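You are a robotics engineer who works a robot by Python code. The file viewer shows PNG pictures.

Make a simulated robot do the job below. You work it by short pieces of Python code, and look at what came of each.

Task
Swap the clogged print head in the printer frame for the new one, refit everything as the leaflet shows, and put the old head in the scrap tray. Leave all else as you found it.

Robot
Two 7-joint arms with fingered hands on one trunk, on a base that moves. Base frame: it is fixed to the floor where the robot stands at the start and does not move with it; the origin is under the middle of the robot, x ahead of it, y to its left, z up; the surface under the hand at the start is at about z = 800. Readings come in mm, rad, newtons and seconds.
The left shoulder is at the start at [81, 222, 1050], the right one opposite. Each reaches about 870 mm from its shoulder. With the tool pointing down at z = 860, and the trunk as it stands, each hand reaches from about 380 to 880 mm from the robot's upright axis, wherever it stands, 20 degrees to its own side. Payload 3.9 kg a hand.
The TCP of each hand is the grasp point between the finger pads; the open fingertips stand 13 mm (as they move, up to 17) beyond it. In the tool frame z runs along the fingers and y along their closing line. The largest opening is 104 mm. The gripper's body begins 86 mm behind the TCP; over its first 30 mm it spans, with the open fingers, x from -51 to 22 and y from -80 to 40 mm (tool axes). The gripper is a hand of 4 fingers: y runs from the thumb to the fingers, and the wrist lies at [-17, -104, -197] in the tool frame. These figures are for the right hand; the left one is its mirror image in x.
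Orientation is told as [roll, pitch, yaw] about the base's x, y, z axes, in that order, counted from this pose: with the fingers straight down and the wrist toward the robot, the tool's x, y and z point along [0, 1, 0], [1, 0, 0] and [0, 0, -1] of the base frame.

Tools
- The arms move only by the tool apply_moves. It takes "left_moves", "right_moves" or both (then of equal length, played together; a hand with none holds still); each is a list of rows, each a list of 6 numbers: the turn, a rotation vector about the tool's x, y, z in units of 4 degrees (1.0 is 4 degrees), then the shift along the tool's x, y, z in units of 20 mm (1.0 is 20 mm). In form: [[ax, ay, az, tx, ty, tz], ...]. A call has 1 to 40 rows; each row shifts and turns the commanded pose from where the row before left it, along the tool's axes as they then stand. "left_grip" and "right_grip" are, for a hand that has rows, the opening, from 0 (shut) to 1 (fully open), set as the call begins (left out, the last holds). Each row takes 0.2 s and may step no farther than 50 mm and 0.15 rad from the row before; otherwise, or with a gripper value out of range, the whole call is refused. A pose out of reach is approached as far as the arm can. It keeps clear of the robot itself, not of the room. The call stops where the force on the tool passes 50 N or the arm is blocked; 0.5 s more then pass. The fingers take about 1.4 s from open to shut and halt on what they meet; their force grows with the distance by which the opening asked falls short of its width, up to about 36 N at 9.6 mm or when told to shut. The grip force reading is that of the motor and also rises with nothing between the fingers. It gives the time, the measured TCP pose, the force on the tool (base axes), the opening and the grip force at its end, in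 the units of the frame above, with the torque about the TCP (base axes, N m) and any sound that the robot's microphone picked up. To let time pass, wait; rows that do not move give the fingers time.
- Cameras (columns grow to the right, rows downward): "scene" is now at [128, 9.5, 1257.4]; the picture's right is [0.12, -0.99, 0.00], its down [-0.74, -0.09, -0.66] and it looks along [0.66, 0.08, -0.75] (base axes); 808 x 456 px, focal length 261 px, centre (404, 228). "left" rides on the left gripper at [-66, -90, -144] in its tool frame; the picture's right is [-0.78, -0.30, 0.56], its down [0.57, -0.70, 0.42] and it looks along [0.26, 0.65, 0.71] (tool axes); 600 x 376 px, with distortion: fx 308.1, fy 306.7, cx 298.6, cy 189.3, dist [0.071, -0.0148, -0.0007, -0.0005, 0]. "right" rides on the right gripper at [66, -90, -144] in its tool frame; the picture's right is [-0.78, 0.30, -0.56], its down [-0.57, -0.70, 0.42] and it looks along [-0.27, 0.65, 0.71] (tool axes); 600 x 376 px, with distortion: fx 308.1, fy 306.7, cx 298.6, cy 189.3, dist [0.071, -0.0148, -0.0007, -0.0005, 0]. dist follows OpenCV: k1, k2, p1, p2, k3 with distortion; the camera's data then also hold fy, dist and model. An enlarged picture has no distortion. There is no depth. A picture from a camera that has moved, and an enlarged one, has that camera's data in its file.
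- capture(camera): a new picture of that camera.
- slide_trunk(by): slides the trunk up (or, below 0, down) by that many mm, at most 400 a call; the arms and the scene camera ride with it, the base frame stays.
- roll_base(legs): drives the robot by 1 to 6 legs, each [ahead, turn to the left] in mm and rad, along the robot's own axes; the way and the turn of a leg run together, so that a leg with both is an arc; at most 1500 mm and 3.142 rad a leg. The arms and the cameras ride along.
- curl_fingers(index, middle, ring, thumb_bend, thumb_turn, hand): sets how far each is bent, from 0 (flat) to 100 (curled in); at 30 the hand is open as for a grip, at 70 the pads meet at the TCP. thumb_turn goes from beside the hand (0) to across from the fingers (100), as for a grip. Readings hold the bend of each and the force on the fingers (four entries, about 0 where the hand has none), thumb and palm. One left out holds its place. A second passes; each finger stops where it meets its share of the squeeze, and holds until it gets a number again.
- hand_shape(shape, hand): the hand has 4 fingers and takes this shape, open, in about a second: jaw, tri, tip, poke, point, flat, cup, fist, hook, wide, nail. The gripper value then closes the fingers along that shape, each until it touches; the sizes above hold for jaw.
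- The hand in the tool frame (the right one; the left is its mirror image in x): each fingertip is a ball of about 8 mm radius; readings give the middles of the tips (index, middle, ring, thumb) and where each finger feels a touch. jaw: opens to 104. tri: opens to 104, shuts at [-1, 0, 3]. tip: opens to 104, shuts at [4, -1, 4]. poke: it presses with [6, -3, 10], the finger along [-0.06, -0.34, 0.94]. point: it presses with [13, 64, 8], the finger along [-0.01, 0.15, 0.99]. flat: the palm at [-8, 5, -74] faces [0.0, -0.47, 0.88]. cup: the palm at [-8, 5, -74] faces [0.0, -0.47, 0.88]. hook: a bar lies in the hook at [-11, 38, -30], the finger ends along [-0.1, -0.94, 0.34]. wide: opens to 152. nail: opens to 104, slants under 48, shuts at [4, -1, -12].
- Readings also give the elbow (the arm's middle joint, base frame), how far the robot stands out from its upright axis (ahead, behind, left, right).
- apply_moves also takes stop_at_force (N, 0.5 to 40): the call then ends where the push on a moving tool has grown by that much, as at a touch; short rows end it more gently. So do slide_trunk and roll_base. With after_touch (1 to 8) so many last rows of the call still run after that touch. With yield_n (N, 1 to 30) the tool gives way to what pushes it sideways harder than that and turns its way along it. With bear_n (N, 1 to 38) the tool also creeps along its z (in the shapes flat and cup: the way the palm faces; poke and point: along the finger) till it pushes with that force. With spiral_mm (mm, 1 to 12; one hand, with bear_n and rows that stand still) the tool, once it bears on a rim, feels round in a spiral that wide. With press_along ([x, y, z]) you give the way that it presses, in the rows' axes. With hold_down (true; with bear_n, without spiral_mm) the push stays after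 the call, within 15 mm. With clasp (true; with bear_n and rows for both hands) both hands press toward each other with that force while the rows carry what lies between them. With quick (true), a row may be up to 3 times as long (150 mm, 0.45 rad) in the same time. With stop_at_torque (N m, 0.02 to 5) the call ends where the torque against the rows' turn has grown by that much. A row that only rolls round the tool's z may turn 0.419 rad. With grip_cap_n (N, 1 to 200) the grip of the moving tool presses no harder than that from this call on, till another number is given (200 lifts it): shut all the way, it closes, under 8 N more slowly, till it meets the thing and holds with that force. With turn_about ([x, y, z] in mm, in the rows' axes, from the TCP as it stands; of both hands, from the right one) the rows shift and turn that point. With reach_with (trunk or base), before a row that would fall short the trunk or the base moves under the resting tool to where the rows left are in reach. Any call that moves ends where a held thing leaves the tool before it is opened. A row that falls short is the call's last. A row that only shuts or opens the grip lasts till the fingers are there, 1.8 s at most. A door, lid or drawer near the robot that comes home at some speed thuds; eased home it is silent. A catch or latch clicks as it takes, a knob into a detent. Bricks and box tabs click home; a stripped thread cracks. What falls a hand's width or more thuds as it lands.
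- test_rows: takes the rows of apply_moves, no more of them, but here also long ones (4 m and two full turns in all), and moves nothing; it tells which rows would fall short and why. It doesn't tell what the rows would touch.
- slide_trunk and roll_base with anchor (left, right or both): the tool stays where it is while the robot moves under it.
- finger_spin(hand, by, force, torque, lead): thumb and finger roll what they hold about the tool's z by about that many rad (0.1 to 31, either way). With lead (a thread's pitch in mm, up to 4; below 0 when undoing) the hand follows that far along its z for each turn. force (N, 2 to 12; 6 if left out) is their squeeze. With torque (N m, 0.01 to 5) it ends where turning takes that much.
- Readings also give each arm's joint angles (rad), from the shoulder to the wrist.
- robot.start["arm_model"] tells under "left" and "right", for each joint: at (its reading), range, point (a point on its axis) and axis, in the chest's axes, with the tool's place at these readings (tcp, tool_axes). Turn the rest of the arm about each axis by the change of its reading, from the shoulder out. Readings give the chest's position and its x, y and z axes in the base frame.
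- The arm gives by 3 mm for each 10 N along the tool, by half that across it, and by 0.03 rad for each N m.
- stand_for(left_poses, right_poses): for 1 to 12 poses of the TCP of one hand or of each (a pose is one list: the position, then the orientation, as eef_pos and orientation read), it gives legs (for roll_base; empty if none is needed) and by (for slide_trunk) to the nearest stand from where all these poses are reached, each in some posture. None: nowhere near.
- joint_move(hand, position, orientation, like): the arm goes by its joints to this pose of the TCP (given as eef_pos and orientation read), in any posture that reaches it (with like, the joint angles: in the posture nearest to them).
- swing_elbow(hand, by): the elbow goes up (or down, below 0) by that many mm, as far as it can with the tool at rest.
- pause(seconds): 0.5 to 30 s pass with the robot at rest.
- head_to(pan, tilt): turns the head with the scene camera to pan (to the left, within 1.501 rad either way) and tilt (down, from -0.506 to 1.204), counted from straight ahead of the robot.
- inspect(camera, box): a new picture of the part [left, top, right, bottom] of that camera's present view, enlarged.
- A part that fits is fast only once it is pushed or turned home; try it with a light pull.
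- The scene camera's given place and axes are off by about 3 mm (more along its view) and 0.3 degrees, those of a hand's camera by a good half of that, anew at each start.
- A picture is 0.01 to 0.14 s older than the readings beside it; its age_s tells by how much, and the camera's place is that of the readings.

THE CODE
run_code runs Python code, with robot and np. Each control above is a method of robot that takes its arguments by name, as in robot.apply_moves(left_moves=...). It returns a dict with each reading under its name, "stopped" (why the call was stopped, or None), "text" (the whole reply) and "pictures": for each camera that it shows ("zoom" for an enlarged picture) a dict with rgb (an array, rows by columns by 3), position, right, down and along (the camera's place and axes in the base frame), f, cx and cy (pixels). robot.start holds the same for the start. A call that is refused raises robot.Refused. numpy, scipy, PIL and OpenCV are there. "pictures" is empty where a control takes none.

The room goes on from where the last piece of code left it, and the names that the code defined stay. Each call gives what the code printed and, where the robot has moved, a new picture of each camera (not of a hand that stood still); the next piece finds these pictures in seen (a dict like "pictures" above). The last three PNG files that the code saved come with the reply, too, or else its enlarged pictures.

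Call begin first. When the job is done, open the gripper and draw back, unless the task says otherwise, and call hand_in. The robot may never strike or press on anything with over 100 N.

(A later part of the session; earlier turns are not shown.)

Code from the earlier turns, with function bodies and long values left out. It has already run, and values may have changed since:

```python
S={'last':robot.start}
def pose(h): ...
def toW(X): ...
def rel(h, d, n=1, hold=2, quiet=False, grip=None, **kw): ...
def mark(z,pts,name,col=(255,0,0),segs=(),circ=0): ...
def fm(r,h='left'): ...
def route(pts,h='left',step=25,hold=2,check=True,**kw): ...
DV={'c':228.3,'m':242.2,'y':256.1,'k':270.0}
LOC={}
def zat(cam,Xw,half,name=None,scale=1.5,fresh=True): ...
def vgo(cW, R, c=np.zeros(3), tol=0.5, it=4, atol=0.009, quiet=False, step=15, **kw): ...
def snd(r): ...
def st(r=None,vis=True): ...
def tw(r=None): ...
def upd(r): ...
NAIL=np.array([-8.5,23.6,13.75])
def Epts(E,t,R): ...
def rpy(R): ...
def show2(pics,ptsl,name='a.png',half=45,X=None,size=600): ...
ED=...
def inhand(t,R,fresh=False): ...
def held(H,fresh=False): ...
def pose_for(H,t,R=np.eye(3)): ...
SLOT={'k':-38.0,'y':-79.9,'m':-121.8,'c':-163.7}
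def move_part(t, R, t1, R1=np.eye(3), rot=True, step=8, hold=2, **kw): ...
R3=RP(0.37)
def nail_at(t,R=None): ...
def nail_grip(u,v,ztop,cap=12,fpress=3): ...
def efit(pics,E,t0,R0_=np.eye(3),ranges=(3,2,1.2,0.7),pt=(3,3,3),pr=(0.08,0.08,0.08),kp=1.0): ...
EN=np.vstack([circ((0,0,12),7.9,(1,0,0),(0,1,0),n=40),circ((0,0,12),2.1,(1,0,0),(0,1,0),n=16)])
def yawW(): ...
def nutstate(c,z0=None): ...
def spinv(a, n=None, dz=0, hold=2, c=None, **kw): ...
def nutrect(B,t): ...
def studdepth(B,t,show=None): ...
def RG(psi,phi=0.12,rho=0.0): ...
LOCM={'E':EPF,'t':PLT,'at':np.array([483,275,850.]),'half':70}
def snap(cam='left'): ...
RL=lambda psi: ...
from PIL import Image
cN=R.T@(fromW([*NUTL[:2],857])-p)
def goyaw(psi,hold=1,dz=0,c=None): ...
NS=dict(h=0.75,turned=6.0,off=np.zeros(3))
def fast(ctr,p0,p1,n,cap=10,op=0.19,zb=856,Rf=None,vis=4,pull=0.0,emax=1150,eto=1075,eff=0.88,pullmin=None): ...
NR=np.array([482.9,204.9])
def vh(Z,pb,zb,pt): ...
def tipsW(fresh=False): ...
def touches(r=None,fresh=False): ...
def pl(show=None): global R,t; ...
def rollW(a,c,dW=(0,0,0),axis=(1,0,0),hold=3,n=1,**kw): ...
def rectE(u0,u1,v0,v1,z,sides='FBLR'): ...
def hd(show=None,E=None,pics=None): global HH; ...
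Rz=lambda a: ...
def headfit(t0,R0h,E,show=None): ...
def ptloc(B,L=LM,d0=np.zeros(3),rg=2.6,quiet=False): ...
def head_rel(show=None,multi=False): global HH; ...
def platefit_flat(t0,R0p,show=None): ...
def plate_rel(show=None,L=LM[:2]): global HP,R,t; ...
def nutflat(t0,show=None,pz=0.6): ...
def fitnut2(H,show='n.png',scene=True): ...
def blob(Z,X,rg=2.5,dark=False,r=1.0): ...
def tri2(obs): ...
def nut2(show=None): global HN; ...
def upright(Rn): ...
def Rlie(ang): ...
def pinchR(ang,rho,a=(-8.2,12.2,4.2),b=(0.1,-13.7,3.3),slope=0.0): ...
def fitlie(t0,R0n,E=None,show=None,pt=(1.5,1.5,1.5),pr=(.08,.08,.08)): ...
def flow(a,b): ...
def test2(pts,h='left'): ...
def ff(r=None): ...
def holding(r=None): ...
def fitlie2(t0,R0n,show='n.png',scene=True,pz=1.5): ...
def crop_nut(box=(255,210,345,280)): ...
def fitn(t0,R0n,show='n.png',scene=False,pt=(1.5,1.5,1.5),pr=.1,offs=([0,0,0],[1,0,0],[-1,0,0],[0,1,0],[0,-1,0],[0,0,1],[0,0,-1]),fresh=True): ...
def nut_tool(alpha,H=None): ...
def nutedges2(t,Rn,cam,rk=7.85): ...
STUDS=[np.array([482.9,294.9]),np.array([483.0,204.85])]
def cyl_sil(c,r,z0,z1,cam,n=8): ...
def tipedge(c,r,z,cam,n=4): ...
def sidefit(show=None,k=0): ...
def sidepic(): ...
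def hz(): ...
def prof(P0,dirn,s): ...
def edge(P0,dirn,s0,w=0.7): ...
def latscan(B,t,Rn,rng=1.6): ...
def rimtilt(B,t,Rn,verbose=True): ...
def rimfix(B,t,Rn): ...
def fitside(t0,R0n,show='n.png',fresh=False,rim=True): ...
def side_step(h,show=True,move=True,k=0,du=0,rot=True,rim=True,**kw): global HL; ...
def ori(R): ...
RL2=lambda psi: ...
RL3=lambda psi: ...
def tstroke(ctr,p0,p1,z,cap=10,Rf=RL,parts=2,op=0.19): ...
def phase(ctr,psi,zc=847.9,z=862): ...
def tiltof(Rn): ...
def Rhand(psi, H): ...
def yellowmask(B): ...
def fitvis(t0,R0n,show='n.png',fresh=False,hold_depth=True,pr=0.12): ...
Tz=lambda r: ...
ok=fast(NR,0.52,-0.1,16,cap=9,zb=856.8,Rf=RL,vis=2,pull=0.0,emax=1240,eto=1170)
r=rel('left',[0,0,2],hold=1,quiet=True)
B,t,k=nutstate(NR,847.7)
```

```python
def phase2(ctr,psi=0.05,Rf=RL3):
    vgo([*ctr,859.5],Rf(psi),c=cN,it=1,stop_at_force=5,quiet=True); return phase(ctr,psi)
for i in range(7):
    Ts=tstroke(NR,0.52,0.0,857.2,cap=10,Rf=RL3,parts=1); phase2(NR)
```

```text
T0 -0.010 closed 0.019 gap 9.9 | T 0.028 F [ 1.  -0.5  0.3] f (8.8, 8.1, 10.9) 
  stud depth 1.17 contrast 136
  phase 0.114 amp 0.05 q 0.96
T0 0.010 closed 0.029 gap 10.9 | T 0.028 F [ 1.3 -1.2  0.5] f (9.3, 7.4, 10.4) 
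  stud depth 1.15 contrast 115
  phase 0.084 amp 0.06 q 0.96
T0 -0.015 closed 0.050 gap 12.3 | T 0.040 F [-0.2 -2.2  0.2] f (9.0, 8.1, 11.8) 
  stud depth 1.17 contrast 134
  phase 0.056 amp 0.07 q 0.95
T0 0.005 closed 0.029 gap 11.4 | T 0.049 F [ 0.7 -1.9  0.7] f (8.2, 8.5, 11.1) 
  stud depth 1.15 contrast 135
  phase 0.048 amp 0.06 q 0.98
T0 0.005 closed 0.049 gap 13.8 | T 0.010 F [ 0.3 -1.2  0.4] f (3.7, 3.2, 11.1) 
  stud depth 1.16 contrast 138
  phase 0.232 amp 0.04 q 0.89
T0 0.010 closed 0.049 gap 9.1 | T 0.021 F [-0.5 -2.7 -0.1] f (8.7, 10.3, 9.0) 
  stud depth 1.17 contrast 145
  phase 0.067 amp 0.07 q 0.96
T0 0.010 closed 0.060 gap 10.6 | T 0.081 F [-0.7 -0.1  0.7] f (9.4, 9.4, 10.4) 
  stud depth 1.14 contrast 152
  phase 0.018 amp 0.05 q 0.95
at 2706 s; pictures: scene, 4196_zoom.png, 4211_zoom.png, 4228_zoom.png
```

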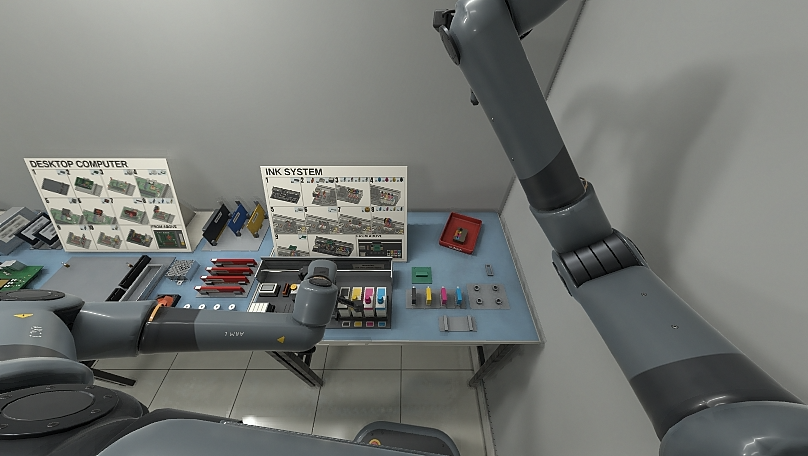

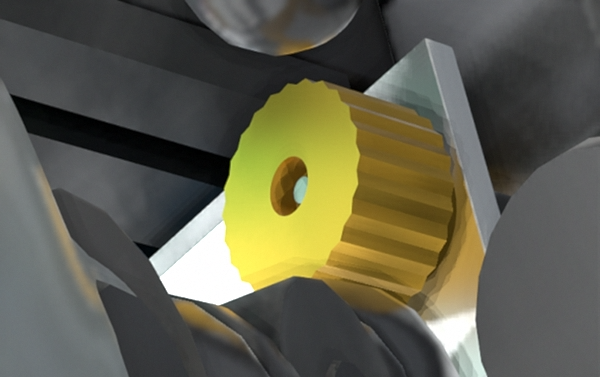

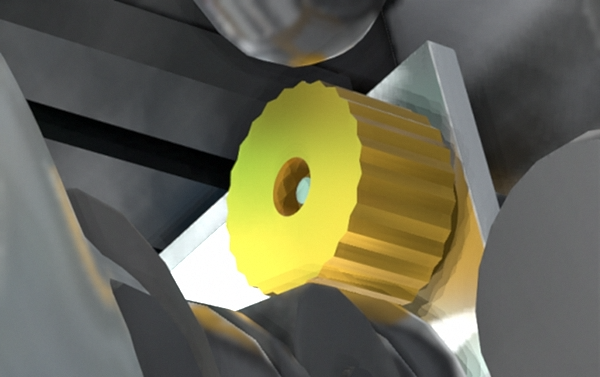

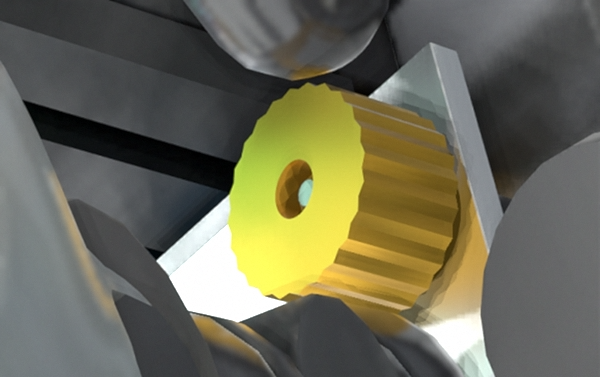

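```python
for cap in (14,18,22):
    Ts=tstroke(NR,0.55,-0.03,856.6,cap=cap,Rf=RL3,parts=3); phase2(NR)
    if Ts.max()>0.17: break
```

```text
T0 -0.030 closed 0.008 gap 10.4 | T 0.009 F [0.6 0.5 0.8] f (6.3, 7.0, 10.3)  | T 0.029 F [0.6 1.1 0.4] f (5.4, 6.3, 10.4)  | T 0.089 F [ 0.4 -1.   0.4] f (12.4, 12.2, 10.2) 
  stud depth 1.13 contrast 142
  phase 0.031 amp 0.05 q 0.98
T0 -0.020 closed -0.021 gap 10.1 | T 0.029 F [ 1.6 -2.6 -0.3] f (16.0, 15.0, 9.7)  | T 0.060 F [ 0.5 -0.9  0.5] f (16.6, 15.8, 11.1)  | T 0.209 F [0.4 0.5 0.7] f (16.6, 18.1, 10.9) 
  stud depth 1.13 contrast 164
  phase 0.159 amp 0.04 q 0.93
at 2731 s; pictures: scene, 4248_zoom.png, 4267_zoom.png
```

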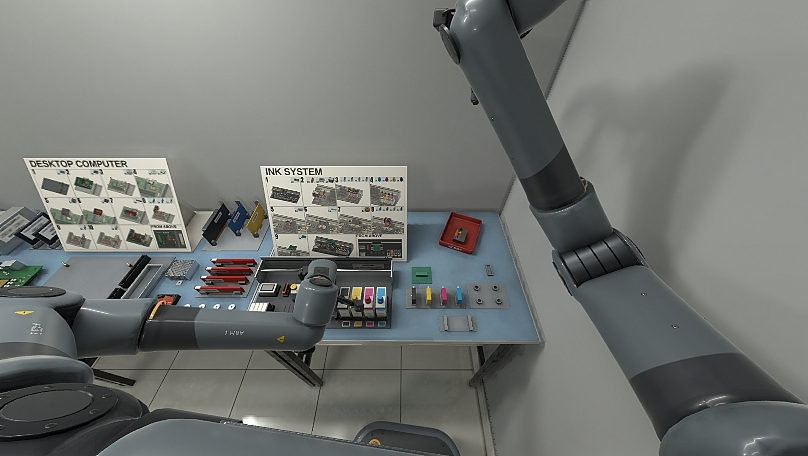

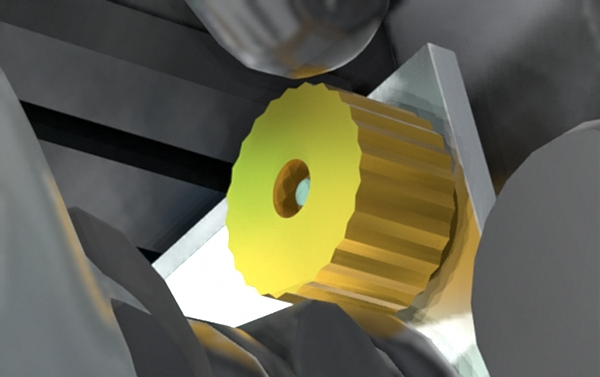

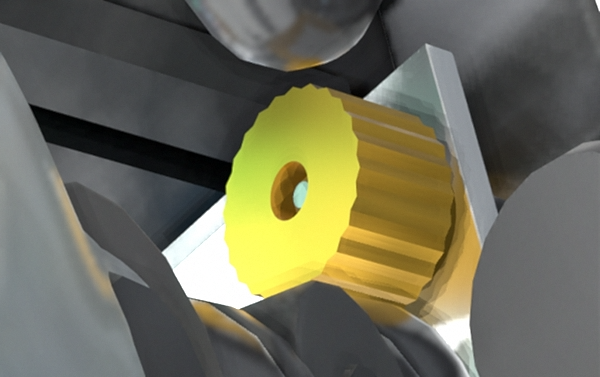

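```python
r=rel('left',[0,0,30],n=3,hold=0,quiet=True); r=rel('left',[-5,0,50],n=3,hold=0,quiet=True)
Rs=RG(-1.2,0.29,1.09)
r=route([(np.array([465,250,945.]),RG(-0.5,0.1,0.4)),(np.array([440,272,930.]),Rs),(np.array([440,272,885.]),Rs)])
if r: 
    r=route([(np.array([440,272,870.]),Rs)],stop_at_force=4,step=8)
    LOCM['E']=None; c=snap('left'); print(toW(c['position']))
    Z=[zat('left',[*s,850],22,fresh=False) for s in STUDS]
    Image.fromarray(np.hstack([np.rot90(np.asarray(z['rgb']).astype('uint8'),-1) for z in Z])).resize((1131,900),Image.LANCZOS).save('b.png')
```

```text
l t2736.6 W [440.6 271.5 884.4] o(mrad) [ 1091.  -289. -1198.] F [ 0.9 -0.  -0.2] gap 18.2 gF 0.1   
  elbow [110.2, 503.3, 1251.8] [0.257, 1.48, -1.499, 1.82, -1.607, -1.035, 1.787]
l t2737.7 W [441.5 272.7 870. ] o(mrad) [ 1091.  -289. -1198.] F [-0.1  0.6  0.8] gap 18.2 gF 0.1   
  elbow [116.4, 504.0, 1239.8] [0.25, 1.435, -1.501, 1.766, -1.621, -1.042, 1.799]
[262.93 296.15 851.37]
at 2738 s; pictures: scene, left, b.png
```

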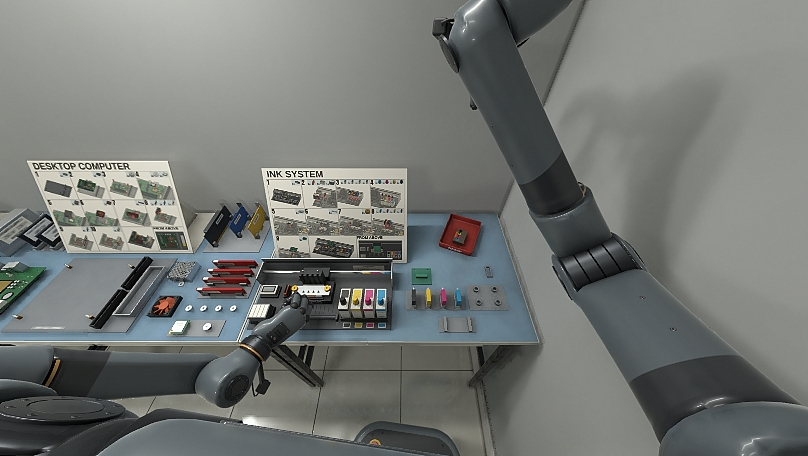

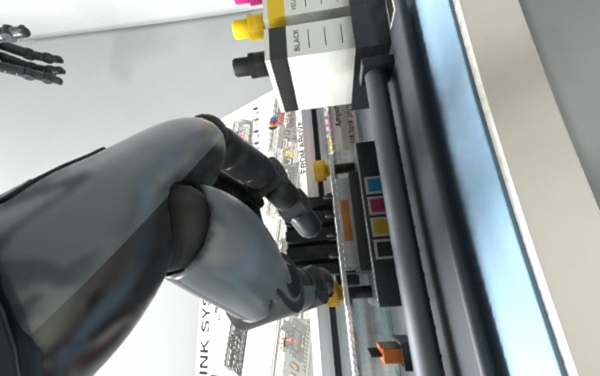

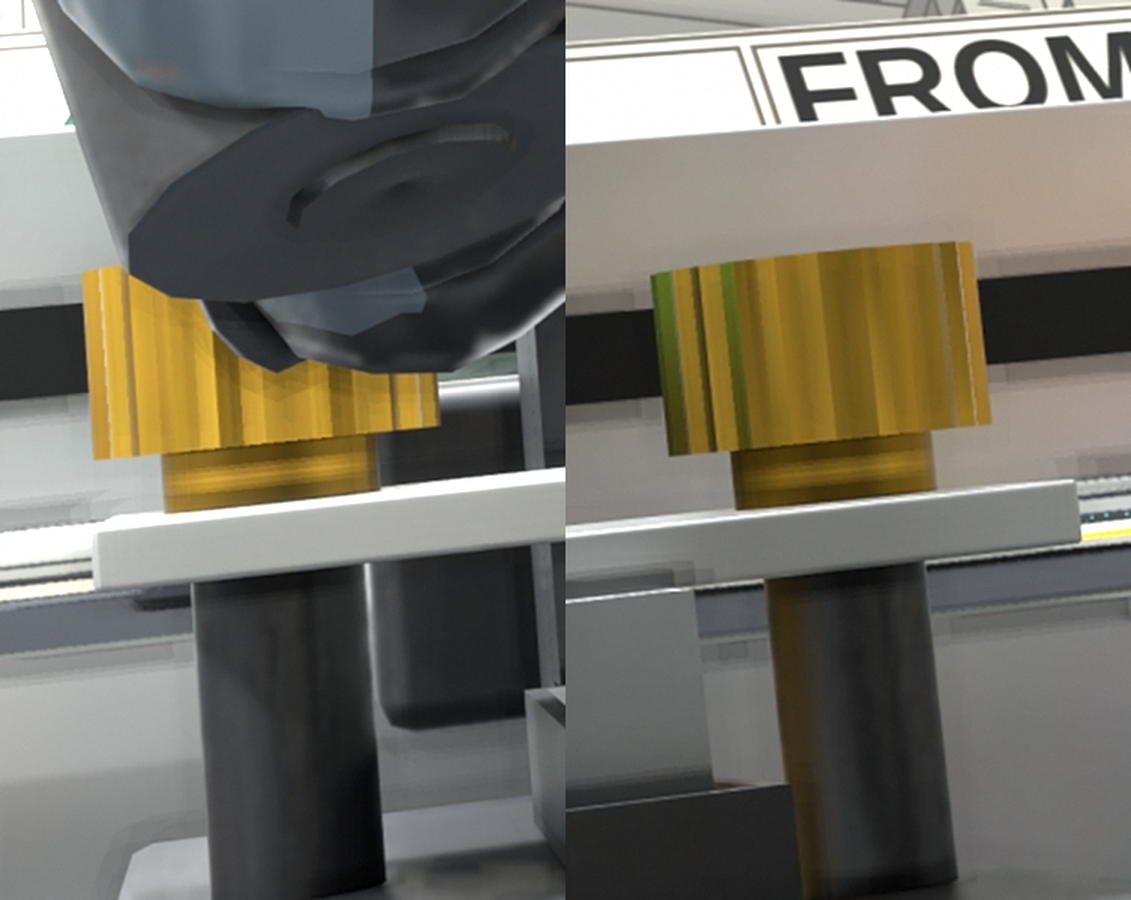

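```python
r=route([(np.array([440,272,945.]),Rs)])
print(SLOT,DV,NAIL,ED.shape,ED[:,:3].min(0),ED[:,:3].max(0))
```

```text
l t2739.1 W [439.5 272.5 944.6] o(mrad) [ 1088.  -290. -1205.] F [-0.7  0.1  0.2] gap 18.2 gF 0.2   
  elbow [99.7, 510.9, 1304.8] [0.262, 1.674, -1.461, 2.026, -1.578, -0.997, 1.778]
{'k': -38.0, 'y': -79.9, 'm': -121.8, 'c': -163.7} {'c': 228.3, 'm': 242.2, 'y': 256.1, 'k': 270.0} [-8.5  23.6  13.75] (156, 6) [-18.   -5.7   0. ] [18.   5.5 38.8]
at 2739 s; pictures: scene, left
```

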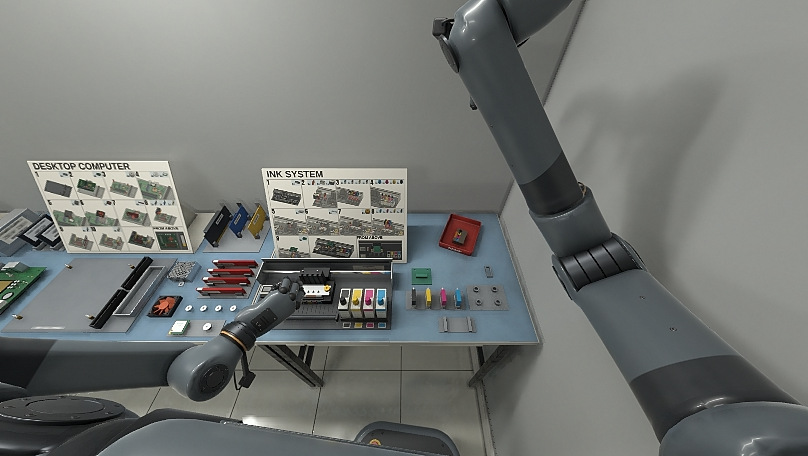

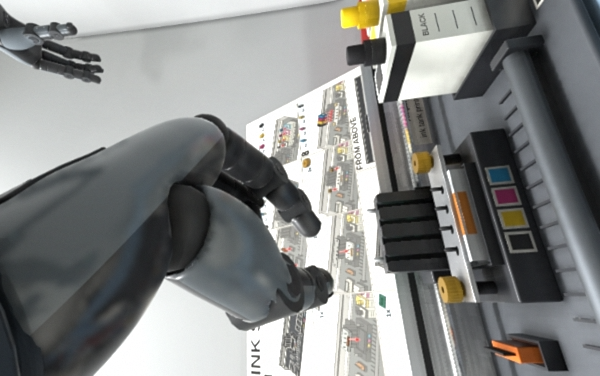

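```python
LOCM['E']=None
upd(robot.apply_moves(left_moves=[[0]*6]*2,left_grip=0.31))
r=route([(np.array([465,250,950.]),RG(-0.5,0.1,0.4)),nail_at([510,200,950]),nail_at([515,-5,945]),nail_at([495,-38,880])],step=25)
def rest_damper(k,show='n.png',guess=None):
    g=np.array([470.2,SLOT[k],802.4]) if guess is None else guess
    B=zat('left',g+[0,0,18],60); t,R,q=max([efit([B],ED,g+np.array(d)) for d in ([0,0,0],[0,2,0],[0,-2,0],[0,0,2],[0,0,-2],[2,0,0],[-2,0,0])],key=lambda o:o[2])
    print('  damper',k,t.round(1),rpy(R),'q %.2f'%q,'n',LOC['left']['n'])
    if show: show2([B],[Epts(ED,t,R)],X=t+[0,0,18],half=38,name=show)
    return t,R,q
t,R,q=rest_damper('k')
```

```text
l t2746.3 W [468.  -35.9 884.2] o(mrad) [ -57. -366.  156.] F [ 0.2  0.1 -0.1] gap 30.4 gF 0.1   
  elbow [230.5, 336.2, 1087.4] [0.543, 0.555, -1.494, 1.848, -0.412, -1.583, 1.927]
  damper k [471.  -37.6 801.8] [-10.  13.   5.] q 0.91 n 66
at 2746 s; pictures: scene, left, n.png
```

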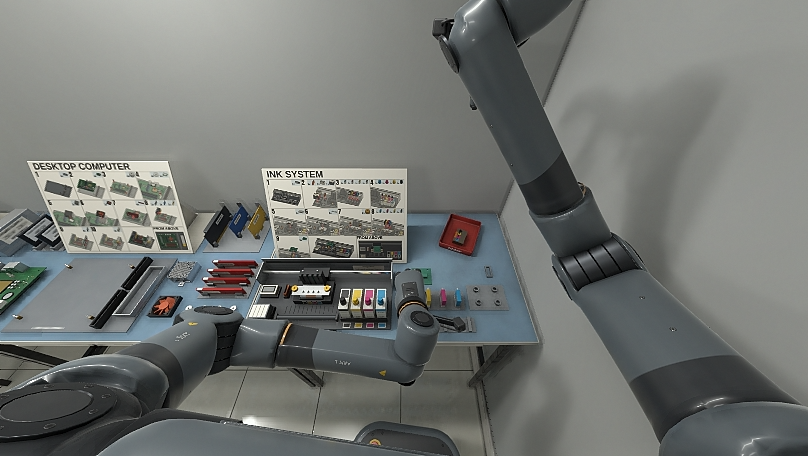

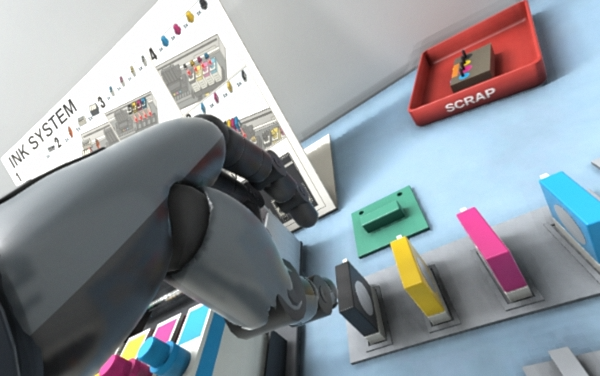

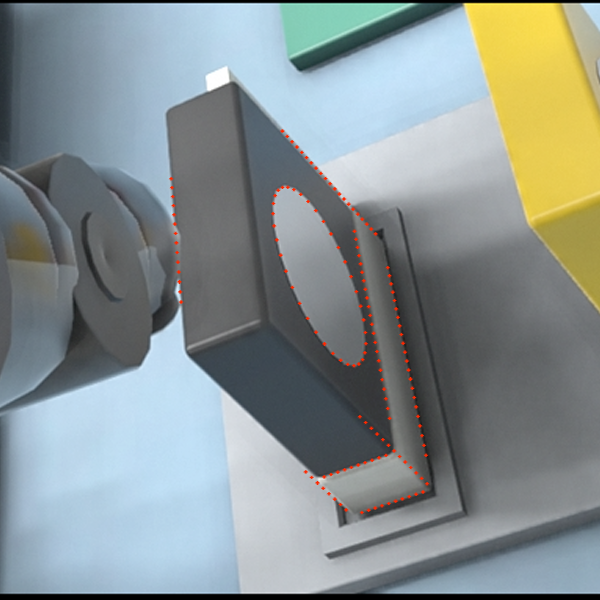

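```python
def pick_damper(k,t):
    vgo([t[0]+19.8,t[1]-0.3,t[2]+39+14],R3,NAIL,it=2,stop_at_force=4,quiet=True)
    t,R,q=rest_damper(k,show=None,guess=t)
    r=nail_grip(t[0]+19.8,t[1]-0.3,t[2]+39)
    if min(ff()[:2])<4: print('weak'); return None
    r=rel('left',[0,0,8],n=4,hold=3,quiet=True,stop_at_force=5); st(vis=False); tw()
    t,R,q=rest_damper(k,guess=t+[0,0,7.5]); return inhand(t,R)
HD=pick_damper('k',t); print(HD,ff())
```

```text
damper k [471.4 -37.6 801.8] [-12.  21.   9.] q 0.91 n 92
vgo it 3 err [ 0.18 -0.23 -0.57] ang [-1. -2.  5.] n 109 F [ 0.   0.1 -0.8]
  nail [491.9 -38.3 840.4]   Fm [0.6 0.7 4.3] fing [4.0, 0.0] bend [57.0, 59.0]  
     touch [(0, array([487.6, -39.8, 842.7]), 'ang 84', 'side -1.6')]
   Fm [1.9 0.5 7.5] fing [12.3, 1.9] bend [59.0, 59.0] idx [483.8 -39.5 847.9] th [445.2 -36.9 835.9]  
     touch [(0, array([484.1, -39.3, 842.5]), 'ang 87', 'side 0.1'), (3, array([453.2, -36.2, 836.2]), 'ang -2', 'side 0.7')]
weak
None (12.3, 1.9, 11.4)
at 2756 s; pictures: scene, left, 4292_zoom.png
```

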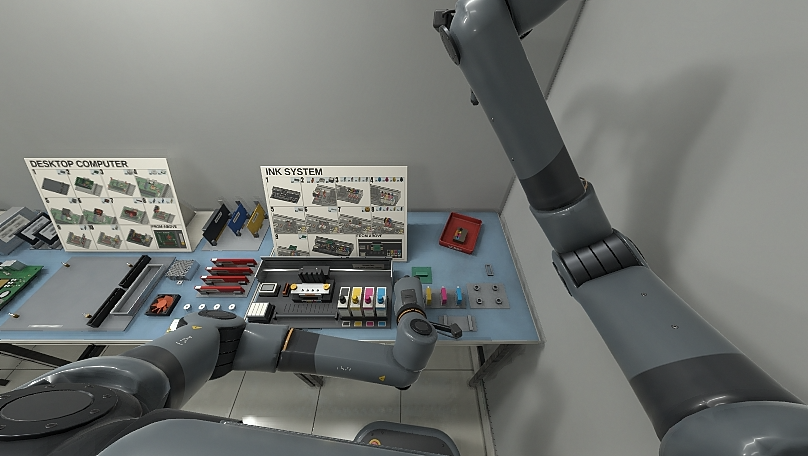

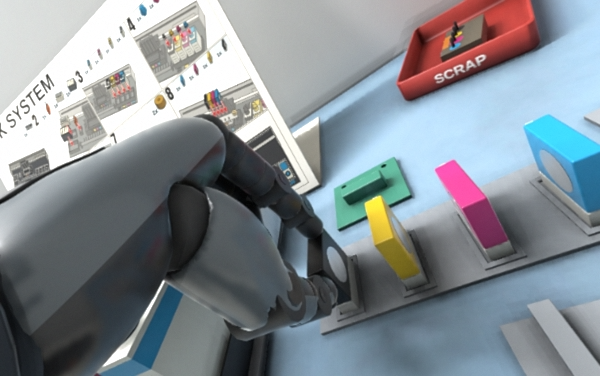

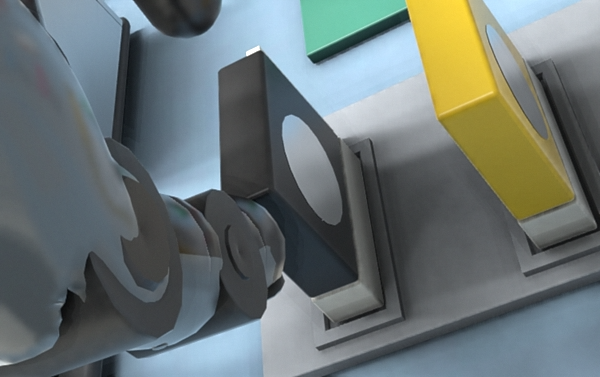

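```python
B=zat('left',[485,-38,841],25); a_=np.asarray(B['rgb']).astype('uint8')
for i in range(3):
    r=rel('left',[0,0,0.9],hold=3,quiet=True); st(); tw()
B=zat('left',[485,-38,841],25); Image.fromarray(np.hstack([a_,np.asarray(B['rgb']).astype('uint8')])).save('b.png')
t,R,q=rest_damper('k',guess=t+[0,0,1])
```

```text
Fm [ 2.7  0.3 10.8] fing [21.1, 11.8] bend [61.0, 60.0] idx [483.9 -39.6 848. ] th [446.7 -36.1 837.8]  
     touch [(0, array([484.9, -37.1, 842.6]), 'ang 79', 'side 2.5'), (3, array([452., -36., 837.]), 'ang 8', 'side 0.1')]
   Fm [ 2.6 -0.2  8.4] fing [20.4, 12.2] bend [61.0, 60.0] idx [483.7 -39.7 848.1] th [446.5 -36.2 837.9]  
     touch [(0, array([485. , -37.9, 841.9]), 'ang 78', 'side 1.8'), (3, array([452. , -36.1, 836.8]), 'ang 12', 'side 0.1')]
   Fm [ 2.4 -0.3  6.4] fing [20.5, 12.5] bend [61.0, 60.0] idx [484.2 -39.4 848.4] th [446.9 -35.9 838.3]  
     touch [(0, array([484.5, -37.1, 843. ]), 'ang 87', 'side 2.4'), (3, array([452.5, -35.8, 837.7]), 'ang 7', 'side 0.1')]
  damper k [470.4 -38.1 802.4] [-7.  5. -5.] q 0.92 n 101
at 2759 s; pictures: scene, b.png, n.png
```

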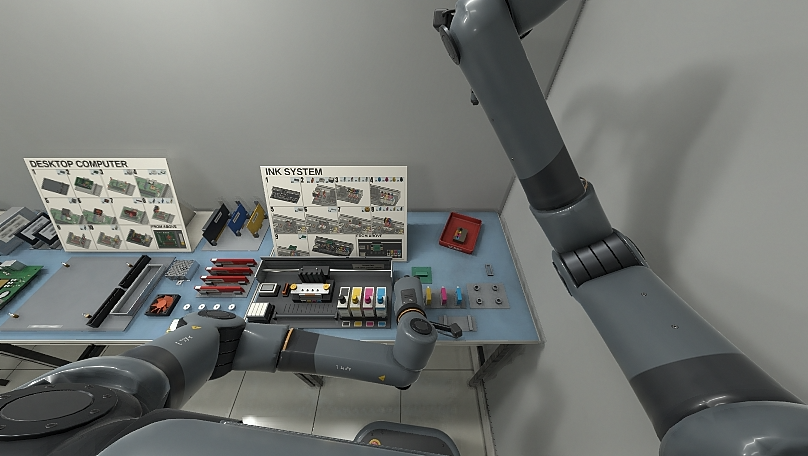

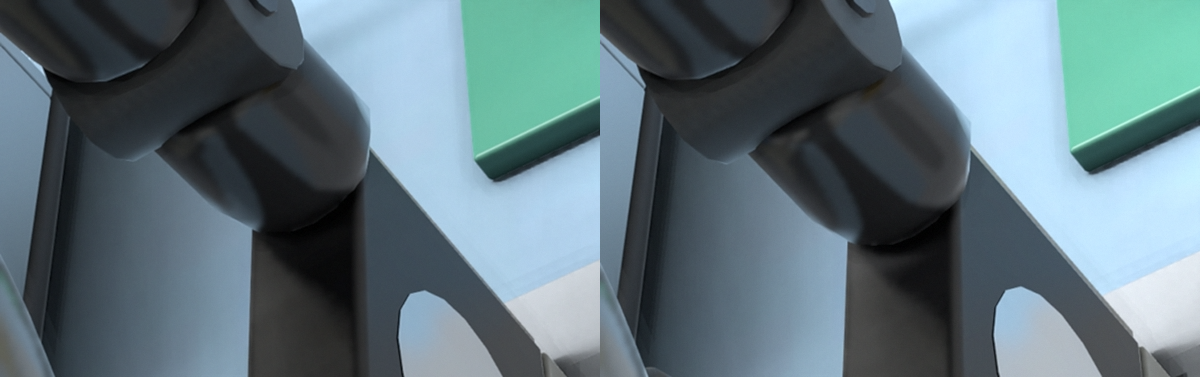

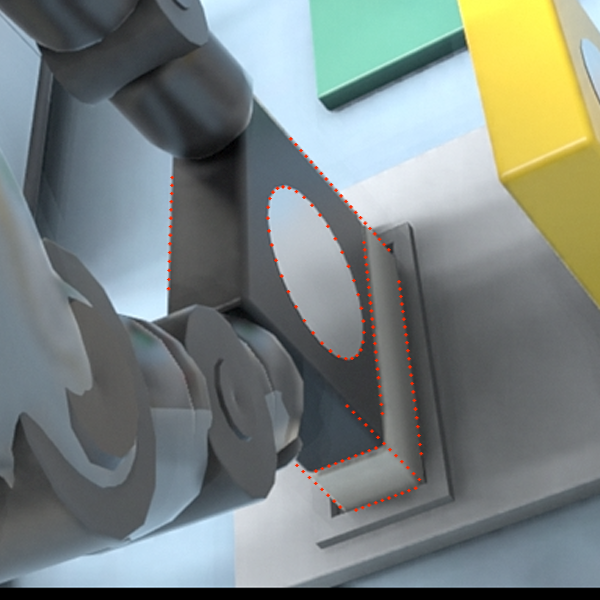

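```python
for i in range(4):
    r=rel('left',[0.3 if i<2 else 0,0,1.5],hold=2,quiet=True); st(vis=False)
r=rel('left',[0,0,6],n=3,hold=3,quiet=True,stop_at_force=5); st(); tw()
t,R,q=rest_damper('k',guess=t+[0,0,9]); HD=inhand(t,R); print(HD)
```

```text
Fm [ 2.3 -0.1  5.3] fing [20.0, 12.6] bend [61.0, 60.0]  
   Fm [ 2.7 -0.4  1.3] fing [18.6, 12.3] bend [61.0, 60.0]  
   Fm [ 2.2 -0.3 -0.5] fing [17.1, 12.1] bend [62.0, 60.0]  
   Fm [ 0.8 -0.3 -0.1] fing [15.9, 13.6] bend [62.0, 60.0]  
   Fm [-0.   0.3 -0.4] fing [15.8, 13.5] bend [62.0, 60.0] idx [479.9 -38.8 856.7] th [443.3 -35.8 845.5]  
     touch [(0, array([484.9, -35.7, 849.3]), 'ang 56', 'side 3.1'), (3, array([450.3, -36. , 845.7]), 'ang -2', 'side -0.2')]
  damper k [468.1 -33.7 809.7] [95. 21.  8.] q 0.92 n 84
(array([  1.63, -14.11,  45.11]), array([[-0.13,  0.98, -0.15],
       [ 0.92,  0.17,  0.36],
       [ 0.38, -0.09, -0.92]]))
at 2763 s; pictures: scene, left, n.png
```

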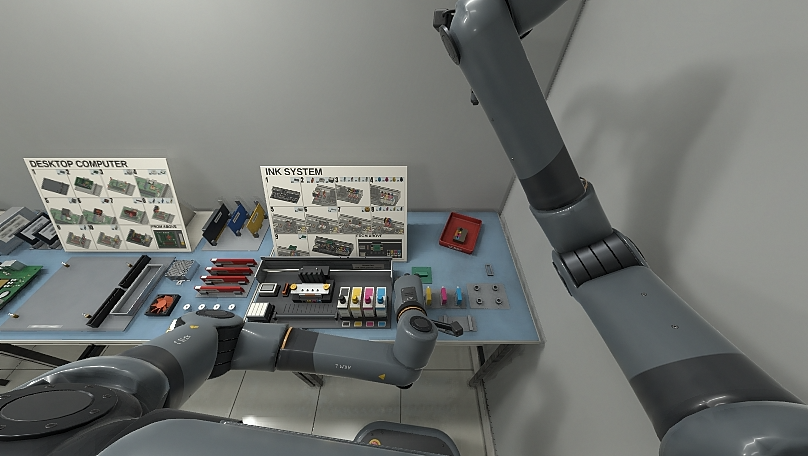

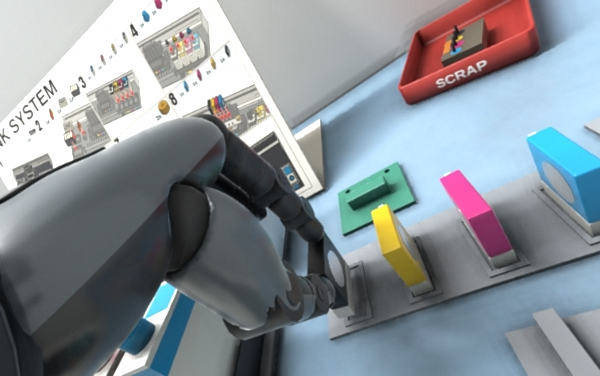

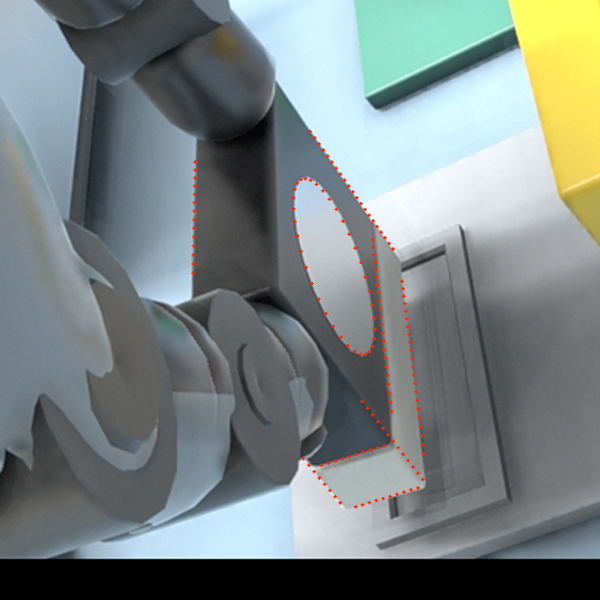

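```python
def refit(H,show=None,half=60,fresh=True):
    t0,R0d=held(H,fresh); B=zat('left',t0+R0d@[0,0,18],half,fresh=False)
    t,R,q=max([efit([B],ED,t0+np.array(d),R0d) for d in ([0,0,0],[0,1.5,0],[0,-1.5,0])],key=lambda o:o[2])
    print('  damper',t.round(2),rpy(R),'q %.2f'%q,'shift',(t-t0).round(1),'n',LOC['left']['n'],ff(),fm(S['last']).round(1))
    if show: show2([B],[Epts(ED,t,R)],X=t+[0,0,18],half=38,name=show)
    return t,R,q
r=upd(robot.pause(seconds=3)); t,R,q=refit(HD); HD=inhand(t,R)
def to_carriage(k,H):
    t,_=held(H)
    r=route([pose_for(H,[t[0],t[1],t[2]+12],_),pose_for(H,[t[0]+3,t[1],860]),pose_for(H,[495,-15,915])],step=16,hold=0)
    if r is None or r['stopped'] or min(ff()[:2])<4: print('check',ff()); return
    r=route([pose_for(H,[495,200,915]),pose_for(H,[481,DV[k],912]),pose_for(H,[481,DV[k],897])],step=18); print(ff()); return r
r=to_carriage('k',HD)
t,R,q=refit(HD,'n.png'); HD=inhand(t,R)
```

```text
damper [467.89 -34.19 809.63] [94. 33. 21.] q 0.94 shift [-0.  -0.2 -0.1] n 103 (16.2, 13.9, 11.2) [-0.1 -0.  -0. ]
l t2767.9 W [490.   -8.6 964.6] o(mrad) [-162. -381.  179.] F [ 0.4 -0.6 -0.6] gap 11.2 gF 11.6   
  elbow [234.3, 382.8, 1111.8] [0.565, 0.744, -1.367, 2.117, -0.354, -1.569, 1.871]
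l t2771.8 W [477.  274.8 942.4] o(mrad) [-160. -383.  172.] F [-0.1  0.4  0.2] gap 11.2 gF 12.1   
  elbow [94.2, 510.9, 1316.7] [0.159, 1.724, -1.196, 2.227, -0.677, -0.852, 2.482]
(15.6, 13.8, 11.2)
  damper [482.32 270.37 895.53] [19.  1. -1.] q 0.94 shift [-0.   0.7 -0.1] n 611 (15.6, 13.8, 11.2) [ 0.1 -0.4  0.1]
at 2772 s; pictures: scene, left, n.png
```

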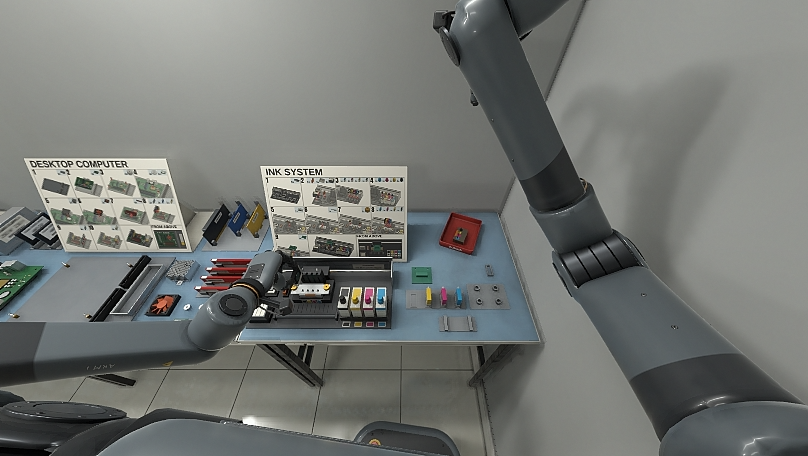

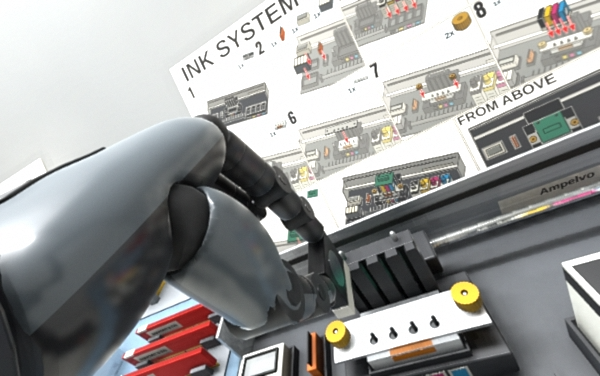

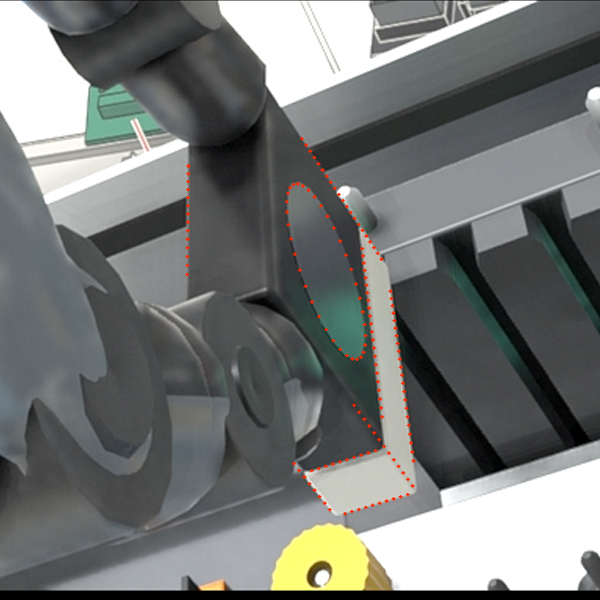

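```python
DU=482.55
def dstep(k,z,H,du=0,dv=0.15,rot=True,f=3,step=4,show=None):
    t,R,q=refit(H); 
    if q>0.6: H=inhand(t,R)
    else: t,R=held(H)
    r=move_part(t,R,[DU+du,DV[k]+dv,z],rot=rot and np.abs(rpy(R)).max()>9,step=step,hold=3,stop_at_force=f)
    if r['stopped'] or snd(r): print('   ->',r['stopped'],snd(r),fm(r).round(1))
    return H,r
def to_spike(k,H):
    for z in (891,890,883,870,858):
        H,r=dstep(k,z,H,du=-0.3 if z>865 else 0)
        if r['stopped'] or np.linalg.norm(fm(r))>2.5: break
    t,R,q=refit(H,'n.png'); return inhand(t,R),t,R
HD,t,R=to_spike('k',HD)
```

```text
damper [482.26 270.34 895.62] [20.  2. -1.] q 0.92 shift [-0. -0.  0.] n 597 (15.6, 13.8, 11.2) [ 0.1 -0.4  0.1]
  damper [481.62 270.69 891.28] [6. 7. 1.] q 0.92 shift [-0.3 -0.1  0.2] n 586 (15.7, 13.9, 11.2) [ 0.2 -0.1  0.1]
  damper [482.28 270.25 889.37] [ 7. -5. -1.] q 0.93 shift [ 0.4  0.1 -0.1] n 598 (15.7, 14.0, 11.2) [-0.4  0.1  0.1]
  damper [482.75 270.21 883.34] [ 7. -6. -0.] q 0.92 shift [ 0.1  0.  -0.1] n 568 (15.7, 13.9, 11.2) [ 0.2 -0.1 -0.4]
  damper [482.16 271.78 869.01] [63. -8.  2.] q 0.87 shift [-0.   1.9  0. ] n 537 (15.3, 13.9, 11.2) [0.1 0.7 0.2]
  damper [482.36 271.03 858.46] [17.  3. 13.] q 0.85 shift [-0.3  0.6  0.3] n 484 (15.3, 13.9, 11.2) [0.  1.2 0.4]
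at 2778 s; pictures: scene, left, n.png
```

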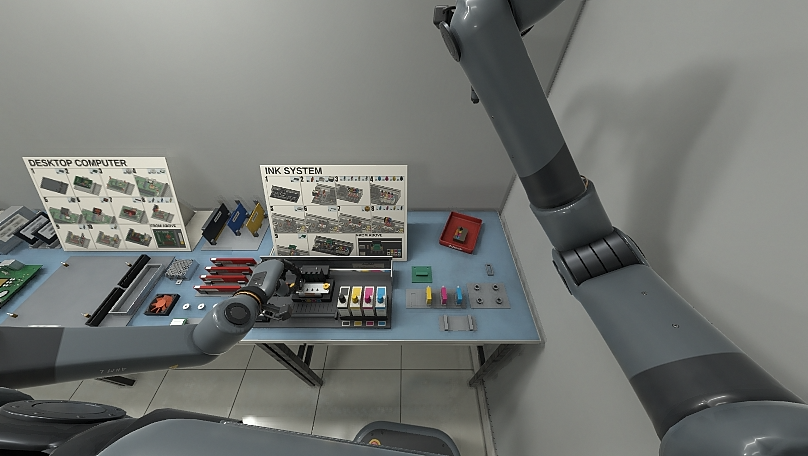

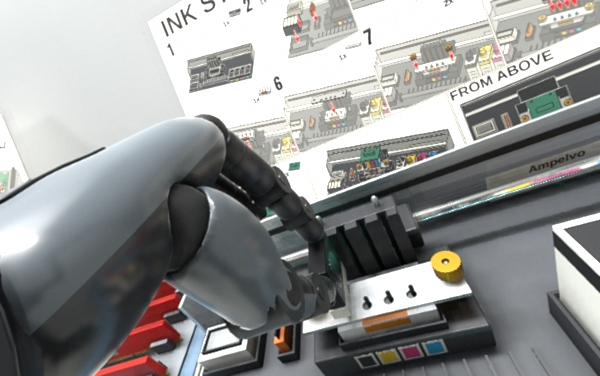

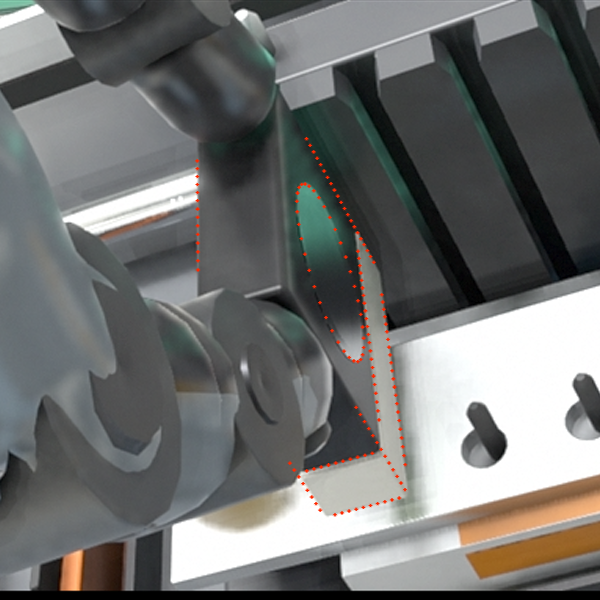

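```python
r=rel('left',[0,0.7,0],hold=3,quiet=True)
t,R,q=refit(HD); HD=inhand(t,R)
B=zat('left',[477,243,853],26,fresh=False); B['scale']=2; mark(B,[[477,v,854.5] for v in (229,243,257)]+[[504,v,888] for v in (228.8,242.8,256.8)],'b.png'); SPB=B
```

```text
damper [481.88 270.6  858.26] [-2.  3. 12.] q 0.86 shift [-0.1 -0.7  0.1] n 507 (15.6, 14.1, 11.2) [-0.3  0.4  0.1]
at 2779 s; pictures: scene, b.png
```

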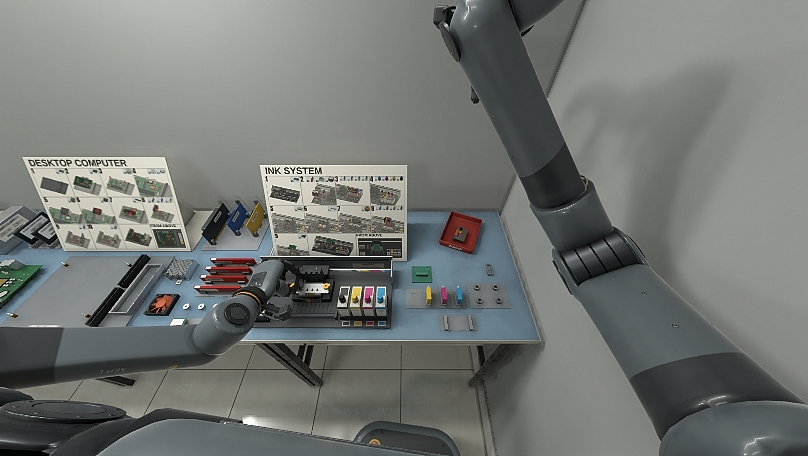

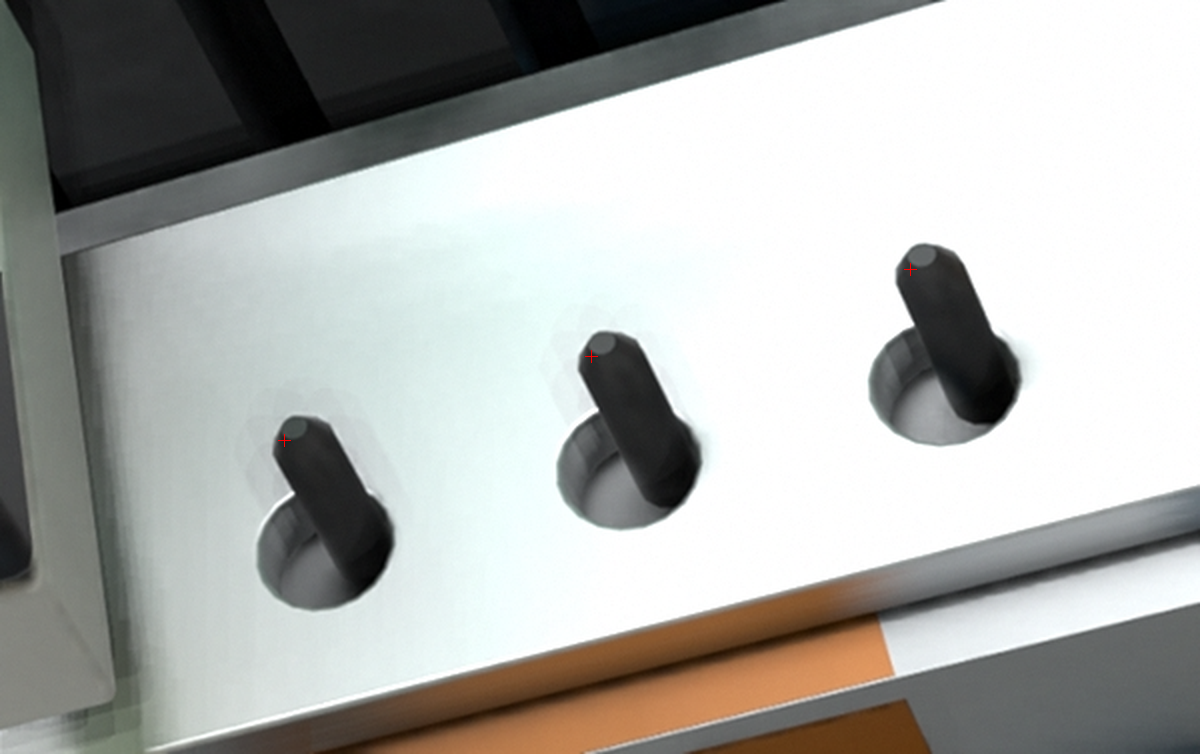

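```python
def push_in(k,H,n=14,fmax=11,dv=0.35):
    t,R=held(H); hist=[]
    for i in range(n):
        f=fm(S['last']); e=np.array([DU-t[0],DV[k]+dv-t[1]])
        d=np.clip(e*0.6,-0.6,0.6) if t[2]>854.3 else np.clip(f[:2]*0.12,-0.3,0.3)
        r=rel('left',[*d,-1.1],hold=3,quiet=True); t,R,q=refit(H); 
        if q>0.6: H=inhand(t,R)
        if snd(r): print('   SOUND',snd(r))
        if snd(r) or fm(r)[2]>fmax or np.linalg.norm(fm(r)[:2])>6 or abs(rpy(R)[1])>120: break
    return H,t,R
HD,t,R=push_in('k',HD); refit(HD,'n.png'); tw()
```

```text
damper [482.7  270.69 856.77] [-9.  7. 12.] q 0.89 shift [ 0.2 -0.1 -0.4] n 471 (15.5, 14.1, 11.2) [-0.   0.  -0.6]
  damper [482.32 270.9  856.48] [20.  6. 15.] q 0.88 shift [-0.3  0.8  0.4] n 507 (15.4, 13.4, 11.2) [0.  1.1 0. ]
  damper [482.03 271.25 855.83] [28. 13. 25.] q 0.86 shift [ 0.2  0.5 -0.4] n 505 (15.3, 13.7, 11.1) [0.1 2.6 0.9]
  damper [482.17 270.97 853.98] [26. 17. 32.] q 0.79 shift [0.1 0.2 0. ] n 498 (15.2, 13.7, 11.2) [-0.5  3.4  1.3]
  damper [482.71 270.83 853.49] [17.  6. 33.] q 0.74 shift [ 0.2 -0.3  0. ] n 491 (15.3, 13.5, 11.2) [-0.   2.6  2.2]
  damper [482.78 270.74 852.39] [15.  7. 31.] q 0.81 shift [-0.  -0.1  0.1] n 512 (15.5, 13.6, 11.1) [0.1 2.5 1. ]
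  damper [483.2  270.99 851.04] [17.  5. 28.] q 0.83 shift [ 0.1  0.1 -0. ] n 474 (15.4, 13.7, 11.1) [0.1 2.4 1.1]
  damper [482.76 270.94 850.55] [19.  7. 25.] q 0.89 shift [-0.2 -0.1  0.3] n 480 (15.7, 14.0, 11.1) [-0.1  1.1  0. ]
  damper [482.97 271.01 849.45] [23.  5. 25.] q 0.94 shift [-0.1  0.   0.2] n 498 (15.7, 13.6, 11.1) [-0.2  1.7  0.8]
  damper [483.03 270.94 848.68] [ 2. 12. 25.] q 0.91 shift [ 0.1 -0.7  0.4] n 449 (17.4, 13.3, 11.1) [1.2 2.4 1.3]
   SOUND ['heard: snap']
  damper [483.05 270.85 848.71] [ 1. 10. 24.] q 0.92 shift [-0.  -0.   0.1] n 473 (17.4, 13.3, 11.1) [1.2 2.4 1.3]
     touch [(0, array([500.7, 272.4, 889. ]), 'ang 46', 'side 1.0'), (3, array([465.3, 272.9, 884.1]), 'ang -10', 'side 0.6')]
at 2789 s; pictures: scene, left, n.png
```

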